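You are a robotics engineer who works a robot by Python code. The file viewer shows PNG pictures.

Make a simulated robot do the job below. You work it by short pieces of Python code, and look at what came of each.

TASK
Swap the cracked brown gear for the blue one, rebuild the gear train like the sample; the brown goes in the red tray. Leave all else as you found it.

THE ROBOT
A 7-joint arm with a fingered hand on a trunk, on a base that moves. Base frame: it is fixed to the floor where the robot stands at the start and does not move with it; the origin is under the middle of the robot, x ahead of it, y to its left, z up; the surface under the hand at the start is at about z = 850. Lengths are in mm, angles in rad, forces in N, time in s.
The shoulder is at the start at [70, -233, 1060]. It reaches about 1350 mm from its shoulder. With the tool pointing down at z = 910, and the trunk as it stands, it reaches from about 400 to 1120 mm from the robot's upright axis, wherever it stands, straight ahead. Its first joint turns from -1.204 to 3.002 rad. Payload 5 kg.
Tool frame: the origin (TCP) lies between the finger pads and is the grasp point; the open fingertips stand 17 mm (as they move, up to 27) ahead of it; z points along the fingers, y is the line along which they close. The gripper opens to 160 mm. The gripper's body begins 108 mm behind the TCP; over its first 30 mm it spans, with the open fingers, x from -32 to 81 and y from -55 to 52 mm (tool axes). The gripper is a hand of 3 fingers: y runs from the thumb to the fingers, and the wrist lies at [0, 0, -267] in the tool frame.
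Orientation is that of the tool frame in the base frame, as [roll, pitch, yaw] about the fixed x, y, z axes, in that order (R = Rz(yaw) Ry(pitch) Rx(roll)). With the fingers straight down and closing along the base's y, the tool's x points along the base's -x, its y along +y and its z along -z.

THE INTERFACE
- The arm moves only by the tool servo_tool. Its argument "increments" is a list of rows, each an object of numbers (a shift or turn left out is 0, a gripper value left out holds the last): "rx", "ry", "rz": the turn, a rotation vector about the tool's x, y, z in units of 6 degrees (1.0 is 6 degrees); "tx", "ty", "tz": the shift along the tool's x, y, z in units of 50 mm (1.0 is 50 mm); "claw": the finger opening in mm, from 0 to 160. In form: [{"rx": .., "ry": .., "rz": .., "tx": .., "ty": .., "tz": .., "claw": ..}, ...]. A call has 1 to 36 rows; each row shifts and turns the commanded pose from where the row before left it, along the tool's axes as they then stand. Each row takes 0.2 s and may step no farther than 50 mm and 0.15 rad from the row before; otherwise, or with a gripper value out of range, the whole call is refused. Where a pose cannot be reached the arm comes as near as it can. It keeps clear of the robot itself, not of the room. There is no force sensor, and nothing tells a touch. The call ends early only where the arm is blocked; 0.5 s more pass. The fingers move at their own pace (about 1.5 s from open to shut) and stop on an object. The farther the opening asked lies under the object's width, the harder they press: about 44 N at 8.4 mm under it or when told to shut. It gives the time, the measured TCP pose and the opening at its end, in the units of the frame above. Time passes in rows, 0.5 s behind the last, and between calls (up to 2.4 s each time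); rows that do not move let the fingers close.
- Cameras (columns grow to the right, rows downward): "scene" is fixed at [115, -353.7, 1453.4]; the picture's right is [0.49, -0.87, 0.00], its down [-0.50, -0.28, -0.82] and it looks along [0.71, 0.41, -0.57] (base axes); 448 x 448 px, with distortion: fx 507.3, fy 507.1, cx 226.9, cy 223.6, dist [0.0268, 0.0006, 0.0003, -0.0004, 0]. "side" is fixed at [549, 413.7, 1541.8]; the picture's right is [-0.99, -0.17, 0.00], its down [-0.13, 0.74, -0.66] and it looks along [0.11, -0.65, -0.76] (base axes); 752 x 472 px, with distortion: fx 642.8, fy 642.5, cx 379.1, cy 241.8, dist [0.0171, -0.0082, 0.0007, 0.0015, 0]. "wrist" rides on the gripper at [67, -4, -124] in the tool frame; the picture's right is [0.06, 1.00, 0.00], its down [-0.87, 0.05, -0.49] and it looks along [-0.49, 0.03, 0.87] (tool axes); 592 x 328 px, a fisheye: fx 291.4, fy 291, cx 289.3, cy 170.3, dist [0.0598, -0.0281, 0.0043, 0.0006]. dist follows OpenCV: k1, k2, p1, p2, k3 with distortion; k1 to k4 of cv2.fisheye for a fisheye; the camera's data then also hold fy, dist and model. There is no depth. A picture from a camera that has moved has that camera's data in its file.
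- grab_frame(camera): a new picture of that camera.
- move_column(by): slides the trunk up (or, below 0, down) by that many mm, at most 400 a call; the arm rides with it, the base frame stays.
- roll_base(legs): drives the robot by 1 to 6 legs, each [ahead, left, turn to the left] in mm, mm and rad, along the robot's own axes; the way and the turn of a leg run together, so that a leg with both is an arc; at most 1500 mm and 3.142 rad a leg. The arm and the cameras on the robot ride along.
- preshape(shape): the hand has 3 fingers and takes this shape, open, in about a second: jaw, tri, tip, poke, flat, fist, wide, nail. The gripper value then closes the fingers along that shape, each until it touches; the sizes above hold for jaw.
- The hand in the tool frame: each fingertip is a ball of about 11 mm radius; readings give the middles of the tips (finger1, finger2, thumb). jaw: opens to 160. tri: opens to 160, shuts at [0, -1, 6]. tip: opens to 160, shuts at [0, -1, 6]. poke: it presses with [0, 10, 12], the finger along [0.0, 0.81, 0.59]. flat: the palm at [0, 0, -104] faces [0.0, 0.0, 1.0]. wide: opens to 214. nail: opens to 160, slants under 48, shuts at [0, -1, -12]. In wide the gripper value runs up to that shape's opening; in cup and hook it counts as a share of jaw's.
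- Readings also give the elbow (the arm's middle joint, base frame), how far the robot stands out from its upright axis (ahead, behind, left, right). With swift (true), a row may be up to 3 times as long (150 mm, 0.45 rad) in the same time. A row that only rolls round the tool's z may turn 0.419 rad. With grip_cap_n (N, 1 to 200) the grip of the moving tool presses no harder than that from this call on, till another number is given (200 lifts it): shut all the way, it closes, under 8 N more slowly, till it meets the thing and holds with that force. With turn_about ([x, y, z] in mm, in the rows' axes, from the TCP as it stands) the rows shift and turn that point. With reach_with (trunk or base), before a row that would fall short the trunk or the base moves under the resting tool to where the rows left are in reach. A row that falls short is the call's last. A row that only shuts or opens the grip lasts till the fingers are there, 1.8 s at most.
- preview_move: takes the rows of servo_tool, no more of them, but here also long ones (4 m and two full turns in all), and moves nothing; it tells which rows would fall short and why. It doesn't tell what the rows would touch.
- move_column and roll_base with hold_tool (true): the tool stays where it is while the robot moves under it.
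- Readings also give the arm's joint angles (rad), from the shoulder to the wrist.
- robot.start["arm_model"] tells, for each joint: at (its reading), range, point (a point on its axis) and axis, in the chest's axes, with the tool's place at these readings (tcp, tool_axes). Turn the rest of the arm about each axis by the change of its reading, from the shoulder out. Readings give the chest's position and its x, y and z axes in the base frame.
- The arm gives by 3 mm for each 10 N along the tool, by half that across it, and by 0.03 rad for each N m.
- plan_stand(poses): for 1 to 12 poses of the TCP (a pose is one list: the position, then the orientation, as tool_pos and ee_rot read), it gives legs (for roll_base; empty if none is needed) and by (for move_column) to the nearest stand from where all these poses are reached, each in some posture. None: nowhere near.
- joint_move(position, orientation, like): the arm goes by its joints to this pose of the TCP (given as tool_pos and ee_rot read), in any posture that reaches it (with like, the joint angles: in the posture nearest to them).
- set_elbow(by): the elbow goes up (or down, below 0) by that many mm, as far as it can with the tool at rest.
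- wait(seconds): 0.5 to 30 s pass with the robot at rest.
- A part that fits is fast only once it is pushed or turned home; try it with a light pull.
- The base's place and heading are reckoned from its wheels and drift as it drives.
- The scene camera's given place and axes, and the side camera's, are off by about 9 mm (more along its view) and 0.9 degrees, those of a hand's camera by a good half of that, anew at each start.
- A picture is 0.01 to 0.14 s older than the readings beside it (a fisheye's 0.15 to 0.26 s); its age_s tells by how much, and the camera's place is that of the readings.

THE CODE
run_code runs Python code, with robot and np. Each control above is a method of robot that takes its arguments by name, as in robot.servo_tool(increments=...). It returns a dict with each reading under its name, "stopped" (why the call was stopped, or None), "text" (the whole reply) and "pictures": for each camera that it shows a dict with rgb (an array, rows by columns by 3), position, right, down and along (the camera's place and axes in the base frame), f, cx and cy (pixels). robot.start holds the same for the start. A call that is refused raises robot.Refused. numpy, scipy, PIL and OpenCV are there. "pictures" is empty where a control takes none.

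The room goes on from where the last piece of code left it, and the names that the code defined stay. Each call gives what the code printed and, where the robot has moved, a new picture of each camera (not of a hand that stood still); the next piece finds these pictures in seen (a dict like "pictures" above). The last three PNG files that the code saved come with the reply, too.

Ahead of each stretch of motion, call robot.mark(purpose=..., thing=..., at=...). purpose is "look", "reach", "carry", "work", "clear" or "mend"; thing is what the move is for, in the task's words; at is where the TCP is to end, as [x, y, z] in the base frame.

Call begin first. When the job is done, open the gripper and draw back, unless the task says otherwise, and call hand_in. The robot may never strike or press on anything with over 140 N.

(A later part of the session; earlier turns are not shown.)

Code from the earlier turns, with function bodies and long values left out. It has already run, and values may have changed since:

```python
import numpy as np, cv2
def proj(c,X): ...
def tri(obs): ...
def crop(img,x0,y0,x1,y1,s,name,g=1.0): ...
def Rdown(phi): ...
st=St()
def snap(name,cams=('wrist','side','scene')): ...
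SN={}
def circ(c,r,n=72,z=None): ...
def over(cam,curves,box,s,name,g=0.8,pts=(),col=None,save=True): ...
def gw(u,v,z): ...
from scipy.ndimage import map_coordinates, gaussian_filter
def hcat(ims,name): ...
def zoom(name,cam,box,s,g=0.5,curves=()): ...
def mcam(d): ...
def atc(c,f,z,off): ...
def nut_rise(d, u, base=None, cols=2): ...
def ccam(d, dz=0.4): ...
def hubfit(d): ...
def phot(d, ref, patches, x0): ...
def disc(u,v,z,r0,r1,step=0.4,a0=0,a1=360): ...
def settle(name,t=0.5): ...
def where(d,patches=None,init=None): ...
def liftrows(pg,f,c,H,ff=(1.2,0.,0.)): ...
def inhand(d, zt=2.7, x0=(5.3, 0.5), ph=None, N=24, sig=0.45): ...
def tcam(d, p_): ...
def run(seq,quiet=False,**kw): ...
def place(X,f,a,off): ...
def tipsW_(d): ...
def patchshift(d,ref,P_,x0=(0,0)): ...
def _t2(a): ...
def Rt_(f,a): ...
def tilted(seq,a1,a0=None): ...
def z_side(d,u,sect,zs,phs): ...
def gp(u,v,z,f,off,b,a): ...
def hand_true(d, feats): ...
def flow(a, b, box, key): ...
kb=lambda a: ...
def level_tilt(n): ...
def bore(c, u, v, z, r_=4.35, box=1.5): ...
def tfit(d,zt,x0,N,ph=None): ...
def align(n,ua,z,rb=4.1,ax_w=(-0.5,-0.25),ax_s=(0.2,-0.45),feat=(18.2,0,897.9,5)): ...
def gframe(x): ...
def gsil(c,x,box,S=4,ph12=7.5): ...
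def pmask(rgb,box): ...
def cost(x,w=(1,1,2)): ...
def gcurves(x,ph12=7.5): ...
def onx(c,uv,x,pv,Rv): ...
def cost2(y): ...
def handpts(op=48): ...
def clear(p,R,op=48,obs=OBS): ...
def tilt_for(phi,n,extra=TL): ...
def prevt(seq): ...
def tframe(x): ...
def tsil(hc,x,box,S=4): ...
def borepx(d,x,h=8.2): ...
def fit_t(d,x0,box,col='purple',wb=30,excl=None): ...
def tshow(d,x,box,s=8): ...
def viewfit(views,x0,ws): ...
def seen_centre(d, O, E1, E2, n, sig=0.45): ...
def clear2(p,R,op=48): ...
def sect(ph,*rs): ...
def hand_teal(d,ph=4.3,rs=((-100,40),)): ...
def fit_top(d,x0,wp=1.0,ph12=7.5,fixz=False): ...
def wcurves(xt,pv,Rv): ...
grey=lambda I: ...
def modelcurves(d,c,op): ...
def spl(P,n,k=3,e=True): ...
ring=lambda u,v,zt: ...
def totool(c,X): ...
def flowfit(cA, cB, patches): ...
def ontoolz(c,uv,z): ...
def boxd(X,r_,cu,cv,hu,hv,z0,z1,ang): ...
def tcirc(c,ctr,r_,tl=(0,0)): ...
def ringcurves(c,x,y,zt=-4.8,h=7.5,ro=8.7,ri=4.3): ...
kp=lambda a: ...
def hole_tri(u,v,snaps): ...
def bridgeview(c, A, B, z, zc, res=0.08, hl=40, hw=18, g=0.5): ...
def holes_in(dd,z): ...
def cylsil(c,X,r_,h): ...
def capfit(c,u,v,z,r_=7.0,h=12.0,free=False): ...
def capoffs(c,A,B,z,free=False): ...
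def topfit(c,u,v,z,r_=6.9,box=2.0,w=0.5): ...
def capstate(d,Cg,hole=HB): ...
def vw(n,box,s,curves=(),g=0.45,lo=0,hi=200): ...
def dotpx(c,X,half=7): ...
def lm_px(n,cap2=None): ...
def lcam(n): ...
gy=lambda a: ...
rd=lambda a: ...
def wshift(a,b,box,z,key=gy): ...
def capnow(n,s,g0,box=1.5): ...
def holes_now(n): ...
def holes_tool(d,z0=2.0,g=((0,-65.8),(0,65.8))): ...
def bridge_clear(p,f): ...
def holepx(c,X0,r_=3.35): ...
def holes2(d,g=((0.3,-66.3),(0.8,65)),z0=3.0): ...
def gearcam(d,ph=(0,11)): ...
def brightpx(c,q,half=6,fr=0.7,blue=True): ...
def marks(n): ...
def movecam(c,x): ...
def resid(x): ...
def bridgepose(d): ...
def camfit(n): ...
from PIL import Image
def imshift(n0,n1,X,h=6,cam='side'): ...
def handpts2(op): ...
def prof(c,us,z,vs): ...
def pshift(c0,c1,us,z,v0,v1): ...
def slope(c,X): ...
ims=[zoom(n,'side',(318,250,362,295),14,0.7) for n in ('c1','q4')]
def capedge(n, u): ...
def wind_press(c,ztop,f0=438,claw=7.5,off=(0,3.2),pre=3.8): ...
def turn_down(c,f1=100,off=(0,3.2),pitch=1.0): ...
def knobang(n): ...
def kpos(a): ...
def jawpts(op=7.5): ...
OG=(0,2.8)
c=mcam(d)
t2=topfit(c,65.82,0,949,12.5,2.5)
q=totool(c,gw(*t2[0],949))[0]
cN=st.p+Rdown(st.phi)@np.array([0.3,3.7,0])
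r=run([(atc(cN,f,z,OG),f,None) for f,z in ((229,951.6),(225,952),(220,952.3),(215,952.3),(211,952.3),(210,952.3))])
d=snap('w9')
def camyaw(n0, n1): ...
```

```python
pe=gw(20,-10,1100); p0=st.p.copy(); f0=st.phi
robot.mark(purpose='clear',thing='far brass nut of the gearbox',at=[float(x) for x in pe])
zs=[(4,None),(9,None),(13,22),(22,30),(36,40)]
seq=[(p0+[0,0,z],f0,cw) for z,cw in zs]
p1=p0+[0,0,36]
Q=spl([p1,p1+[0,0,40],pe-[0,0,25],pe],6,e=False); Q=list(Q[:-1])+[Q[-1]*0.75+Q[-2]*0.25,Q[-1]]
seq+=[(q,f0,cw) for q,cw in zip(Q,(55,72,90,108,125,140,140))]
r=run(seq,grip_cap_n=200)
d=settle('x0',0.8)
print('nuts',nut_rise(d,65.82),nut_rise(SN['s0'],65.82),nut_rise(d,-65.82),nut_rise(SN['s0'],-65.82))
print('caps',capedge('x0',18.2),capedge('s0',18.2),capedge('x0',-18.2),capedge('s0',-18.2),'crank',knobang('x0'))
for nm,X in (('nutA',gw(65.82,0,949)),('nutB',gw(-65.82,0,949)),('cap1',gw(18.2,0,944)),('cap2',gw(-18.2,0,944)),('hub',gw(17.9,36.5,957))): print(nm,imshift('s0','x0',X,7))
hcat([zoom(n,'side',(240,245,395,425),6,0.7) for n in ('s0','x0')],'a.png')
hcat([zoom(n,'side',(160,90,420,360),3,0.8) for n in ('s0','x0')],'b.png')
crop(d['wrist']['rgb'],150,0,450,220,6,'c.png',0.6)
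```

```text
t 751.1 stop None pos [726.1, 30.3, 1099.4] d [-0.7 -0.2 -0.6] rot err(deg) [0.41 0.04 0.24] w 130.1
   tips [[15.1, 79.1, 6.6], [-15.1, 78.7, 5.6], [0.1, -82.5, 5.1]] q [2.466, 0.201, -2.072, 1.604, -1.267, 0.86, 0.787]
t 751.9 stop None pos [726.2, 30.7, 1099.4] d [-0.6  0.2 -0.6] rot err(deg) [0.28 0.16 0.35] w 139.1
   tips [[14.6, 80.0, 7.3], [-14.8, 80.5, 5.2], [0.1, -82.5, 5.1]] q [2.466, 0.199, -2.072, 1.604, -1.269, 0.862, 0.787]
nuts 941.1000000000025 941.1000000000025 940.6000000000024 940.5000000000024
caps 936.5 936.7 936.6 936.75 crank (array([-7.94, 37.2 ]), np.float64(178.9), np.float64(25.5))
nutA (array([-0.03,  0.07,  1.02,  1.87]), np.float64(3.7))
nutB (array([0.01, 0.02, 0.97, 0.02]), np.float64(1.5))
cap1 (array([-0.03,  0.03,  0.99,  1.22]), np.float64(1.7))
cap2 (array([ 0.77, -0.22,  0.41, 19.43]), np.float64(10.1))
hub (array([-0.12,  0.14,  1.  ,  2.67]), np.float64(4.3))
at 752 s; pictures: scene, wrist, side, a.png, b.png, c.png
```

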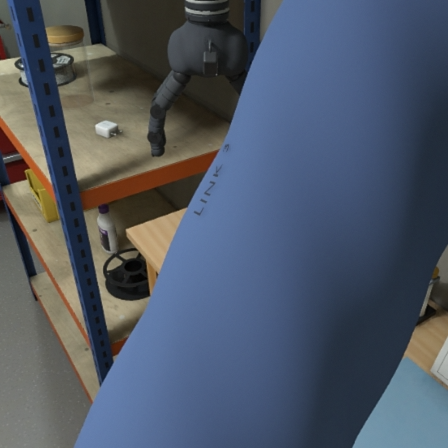

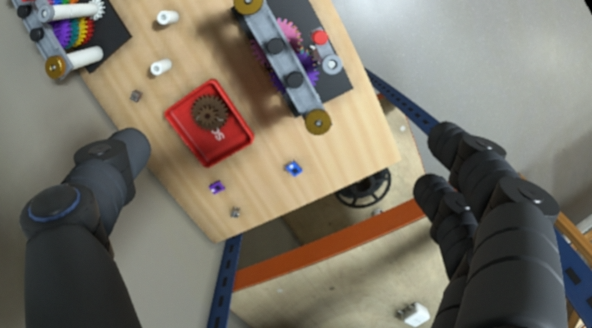

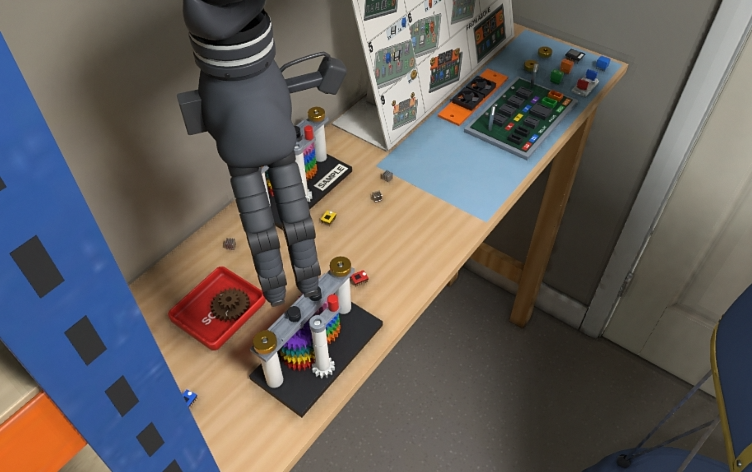

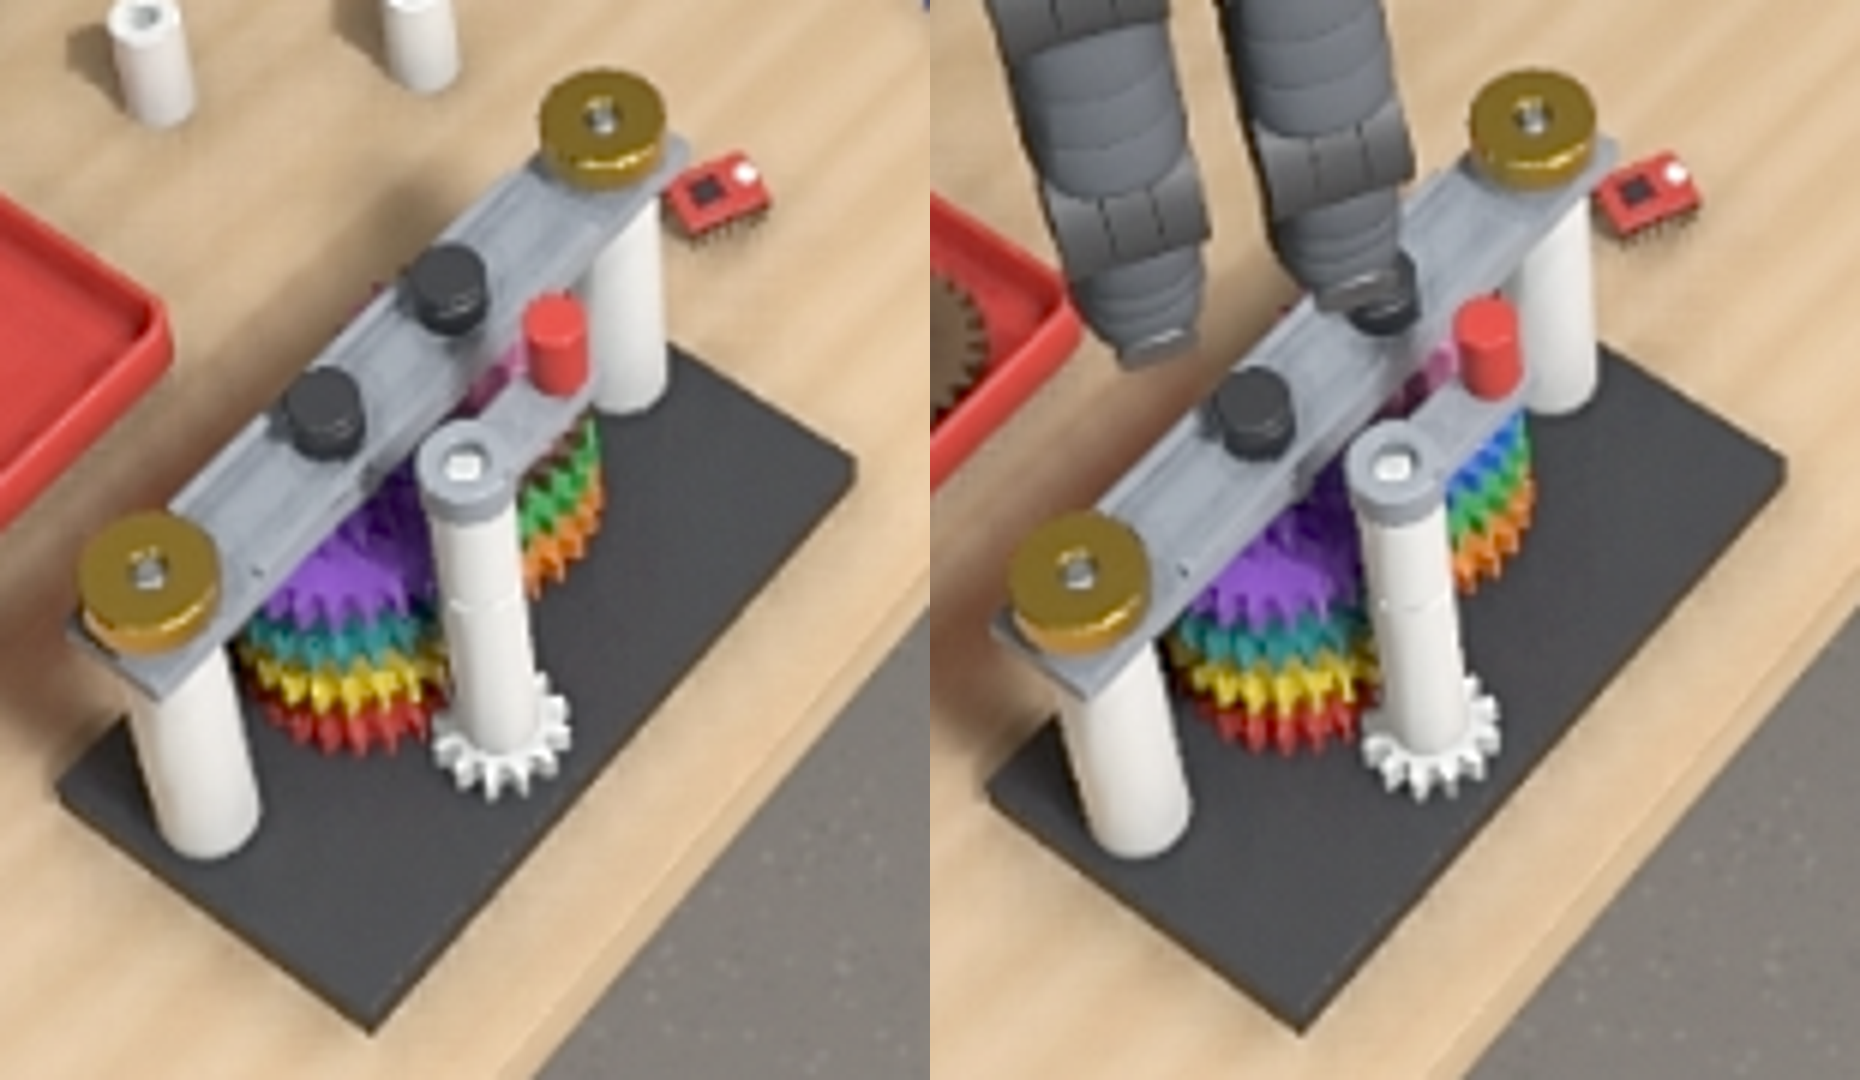

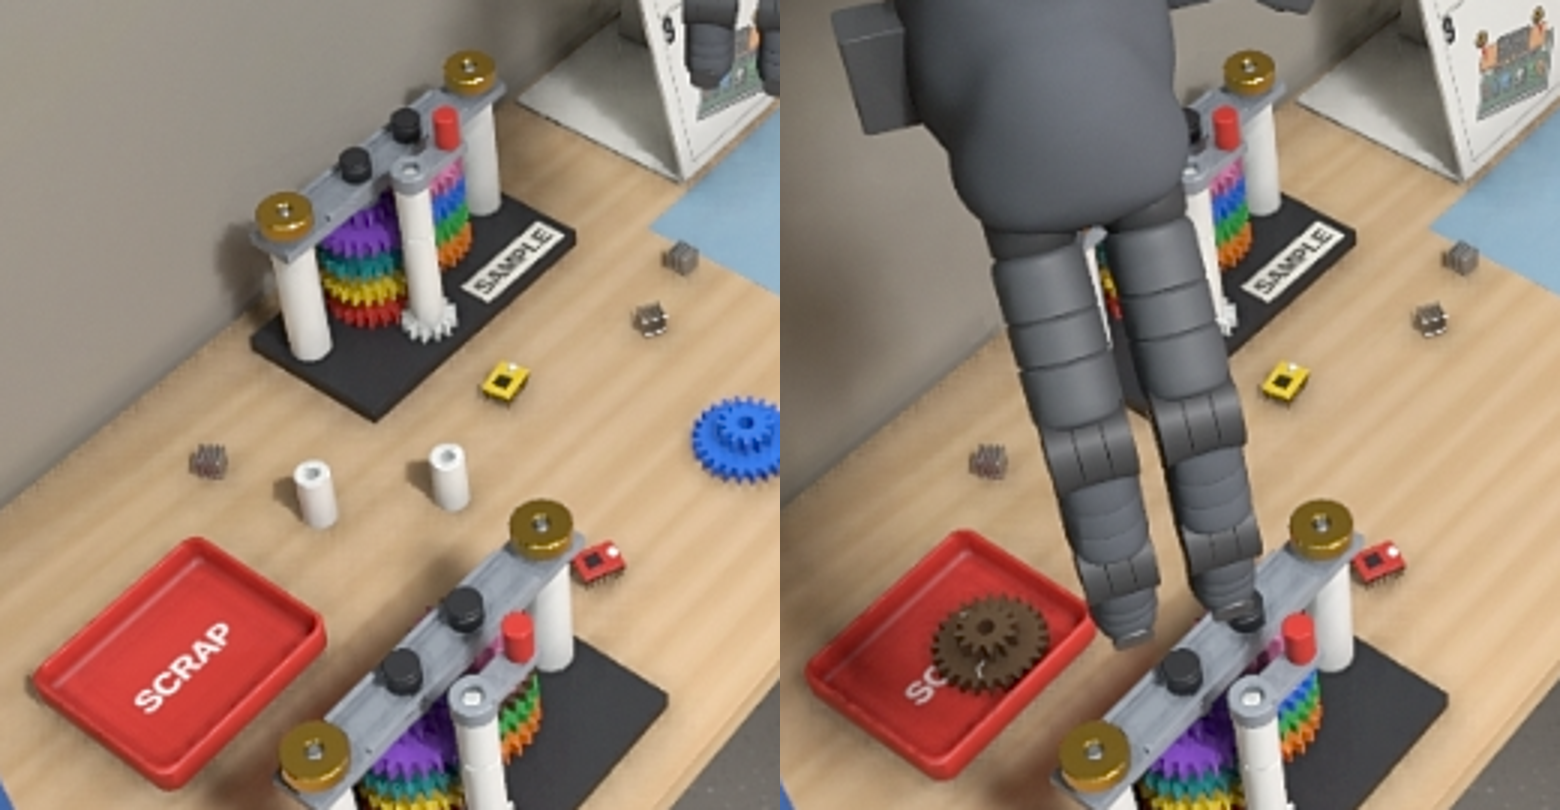

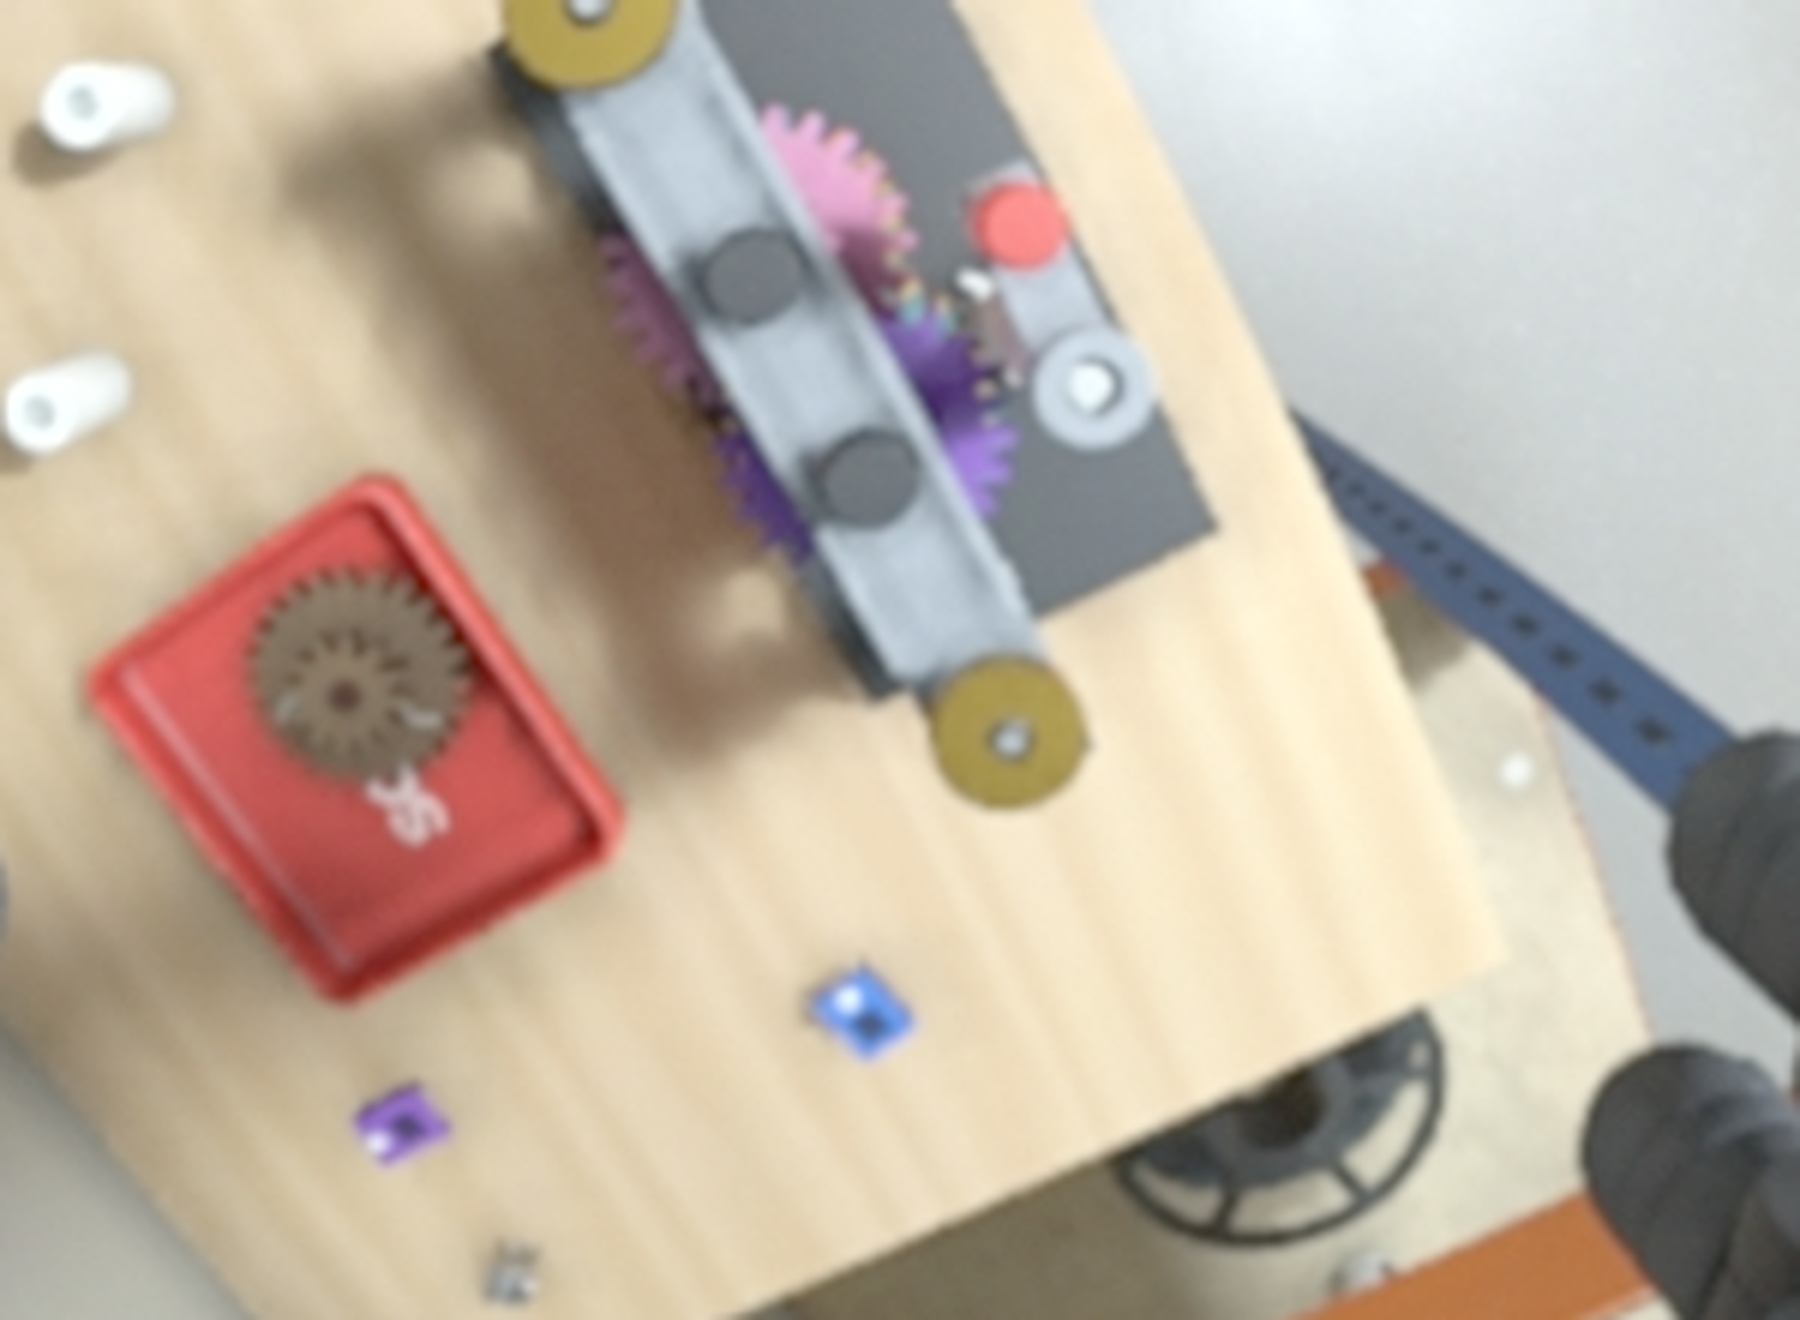

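```python
A=SN['s0']['side']['rgb'].astype(float); D=np.min([np.abs(gaussian_filter(SN[n]['side']['rgb'].astype(float)-A,(0.7,0.7,0))).max(2) for n in ('x0','w9','v7','v2')],0)
Image.fromarray(np.clip(D*4,0,255).astype(np.uint8)).resize((1504,944)).save('a.png')
c=mcam(SN['x0']); uv=(150+1515/6,770/6); out=[]
cw=mcam(SN['t7']); X=tri([c,cw],[uv,(490,48)]) if 'tri' in globals() else None
X=np.array(X[0] if isinstance(X,tuple) else X); print('white dot at',X)
for n in SN:
    try: cc_=mcam(SN[n])
    except Exception: continue
    q=proj(cc_,X)[0]
    if 12<q[0]<580 and 12<q[1]<316 and n[0] in 'sa': out.append((n,q))
print([o[0] for o in out])
ims=[]
for n,q in out[:14]+[('x0',np.array(uv))]:
    x,y=q.round().astype(int); ims.append(Image.fromarray(SN[n]['wrist']['rgb'][y-12:y+12,x-12:x+12]).resize((120,120),Image.BICUBIC))
hcat(ims,'b.png')
```

```text
Traceback (most recent call last):
  File "code326", line 4, in <module>
    cw=mcam(SN['t7']); X=tri([c,cw],[uv,(490,48)]) if 'tri' in globals() else None
                         ~~~^^^^^^^^^^^^^^^^^^^^^^
TypeError: tri() takes 1 positional argument but 2 were given
at 752 s; pictures: a.png
```

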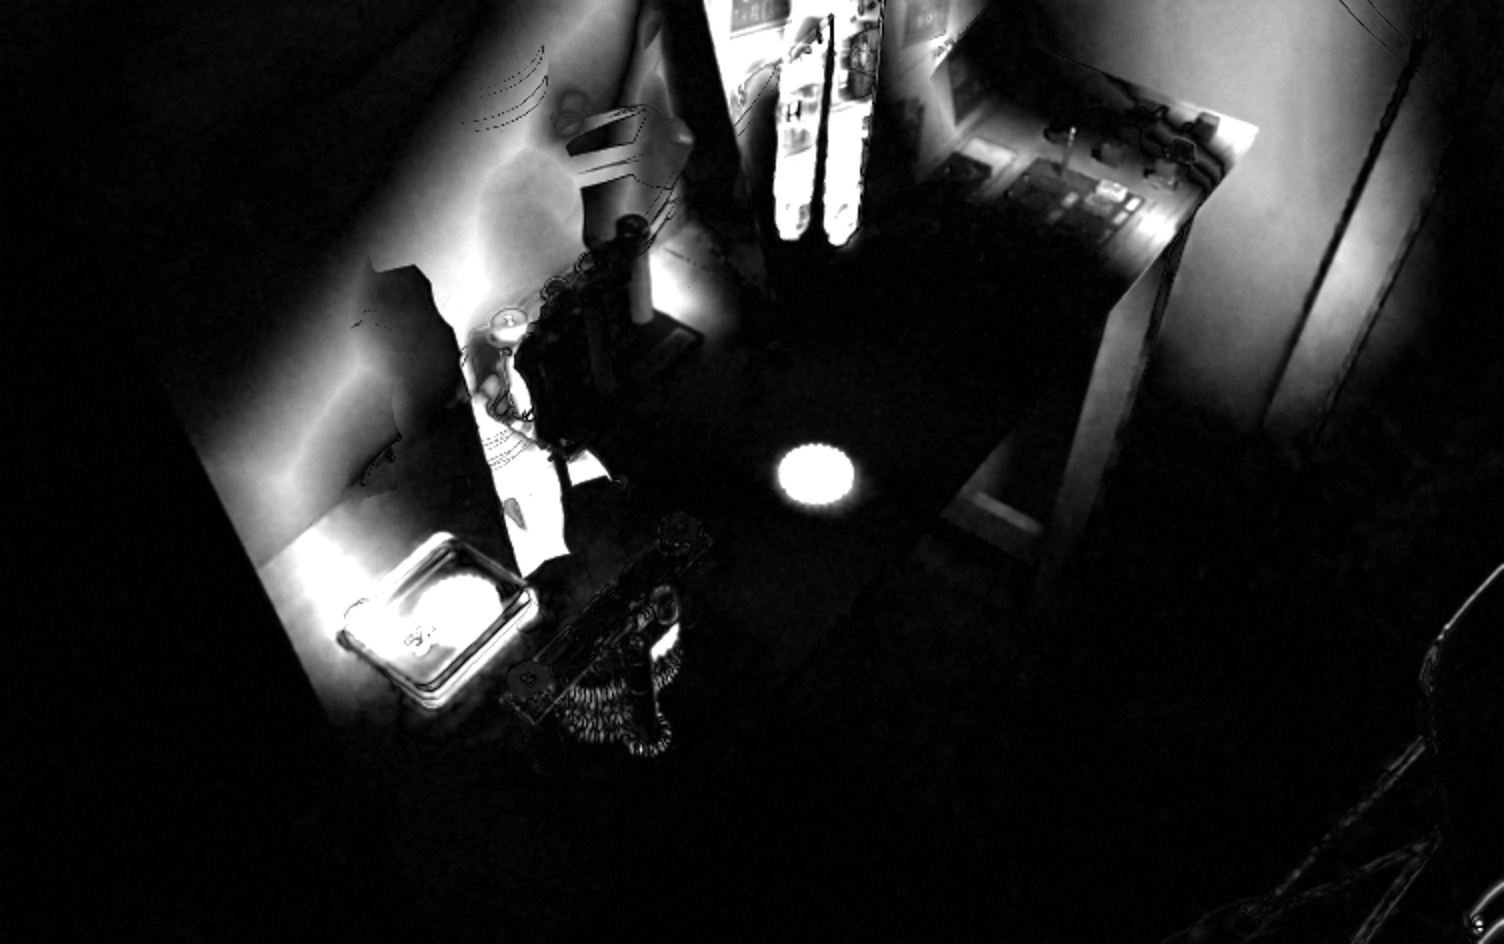

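```python
X=tri([(c,uv),(cw,(490,48))]); X=np.array(X[0] if isinstance(X,tuple) else X); print('white dot at',X)
out=[]
for n in SN:
    try: cc_=mcam(SN[n])
    except Exception: continue
    q=proj(cc_,X)[0]
    if 13<q[0]<578 and 13<q[1]<314 and n[0] in 'sa': out.append((n,q))
print([o[0] for o in out])
ims=[]
for n,q in out[:14]+[('x0',np.array(uv))]:
    x,y=q.round().astype(int); ims.append(Image.fromarray(SN[n]['wrist']['rgb'][y-12:y+12,x-12:x+12]).resize((120,120),Image.BICUBIC))
hcat(ims,'b.png')
hcat([zoom(n,'side',(230,90,370,280),5,0.7) for n in ('s0','v2','t0')],'a.png') if False else None
print([ (nm,imshift('s0','t0',P,6)[0][:2]) for nm,P in (('sleeve1',gw(-68,-139.3,865)),('sleeve2',gw(-112.1,-96.3,865)))])
hcat([zoom(n,'scene',(280,210,448,340),5,0.7) for n in ('s0','v4')],'a.png')
```

```text
white dot at [723.17 409.55 505.49]
['s0', 's1', 's11', 's19', 'a2']
[('sleeve1', array([-0.32, -0.07])), ('sleeve2', array([-2.  ,  2.72]))]
at 752 s; pictures: b.png, a.png
```

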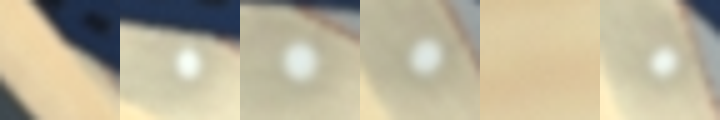

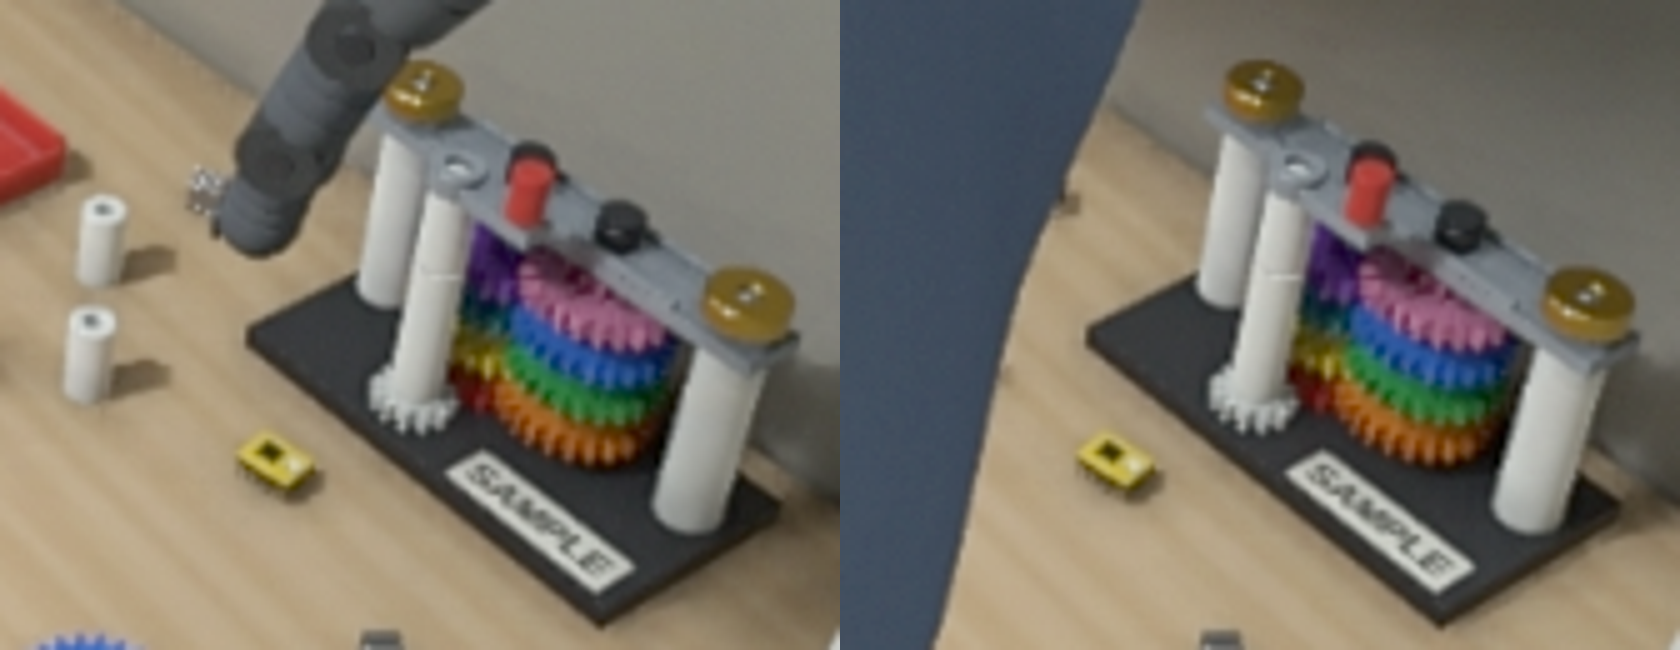

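Request:
hand_in()

```text
Handed in.
```

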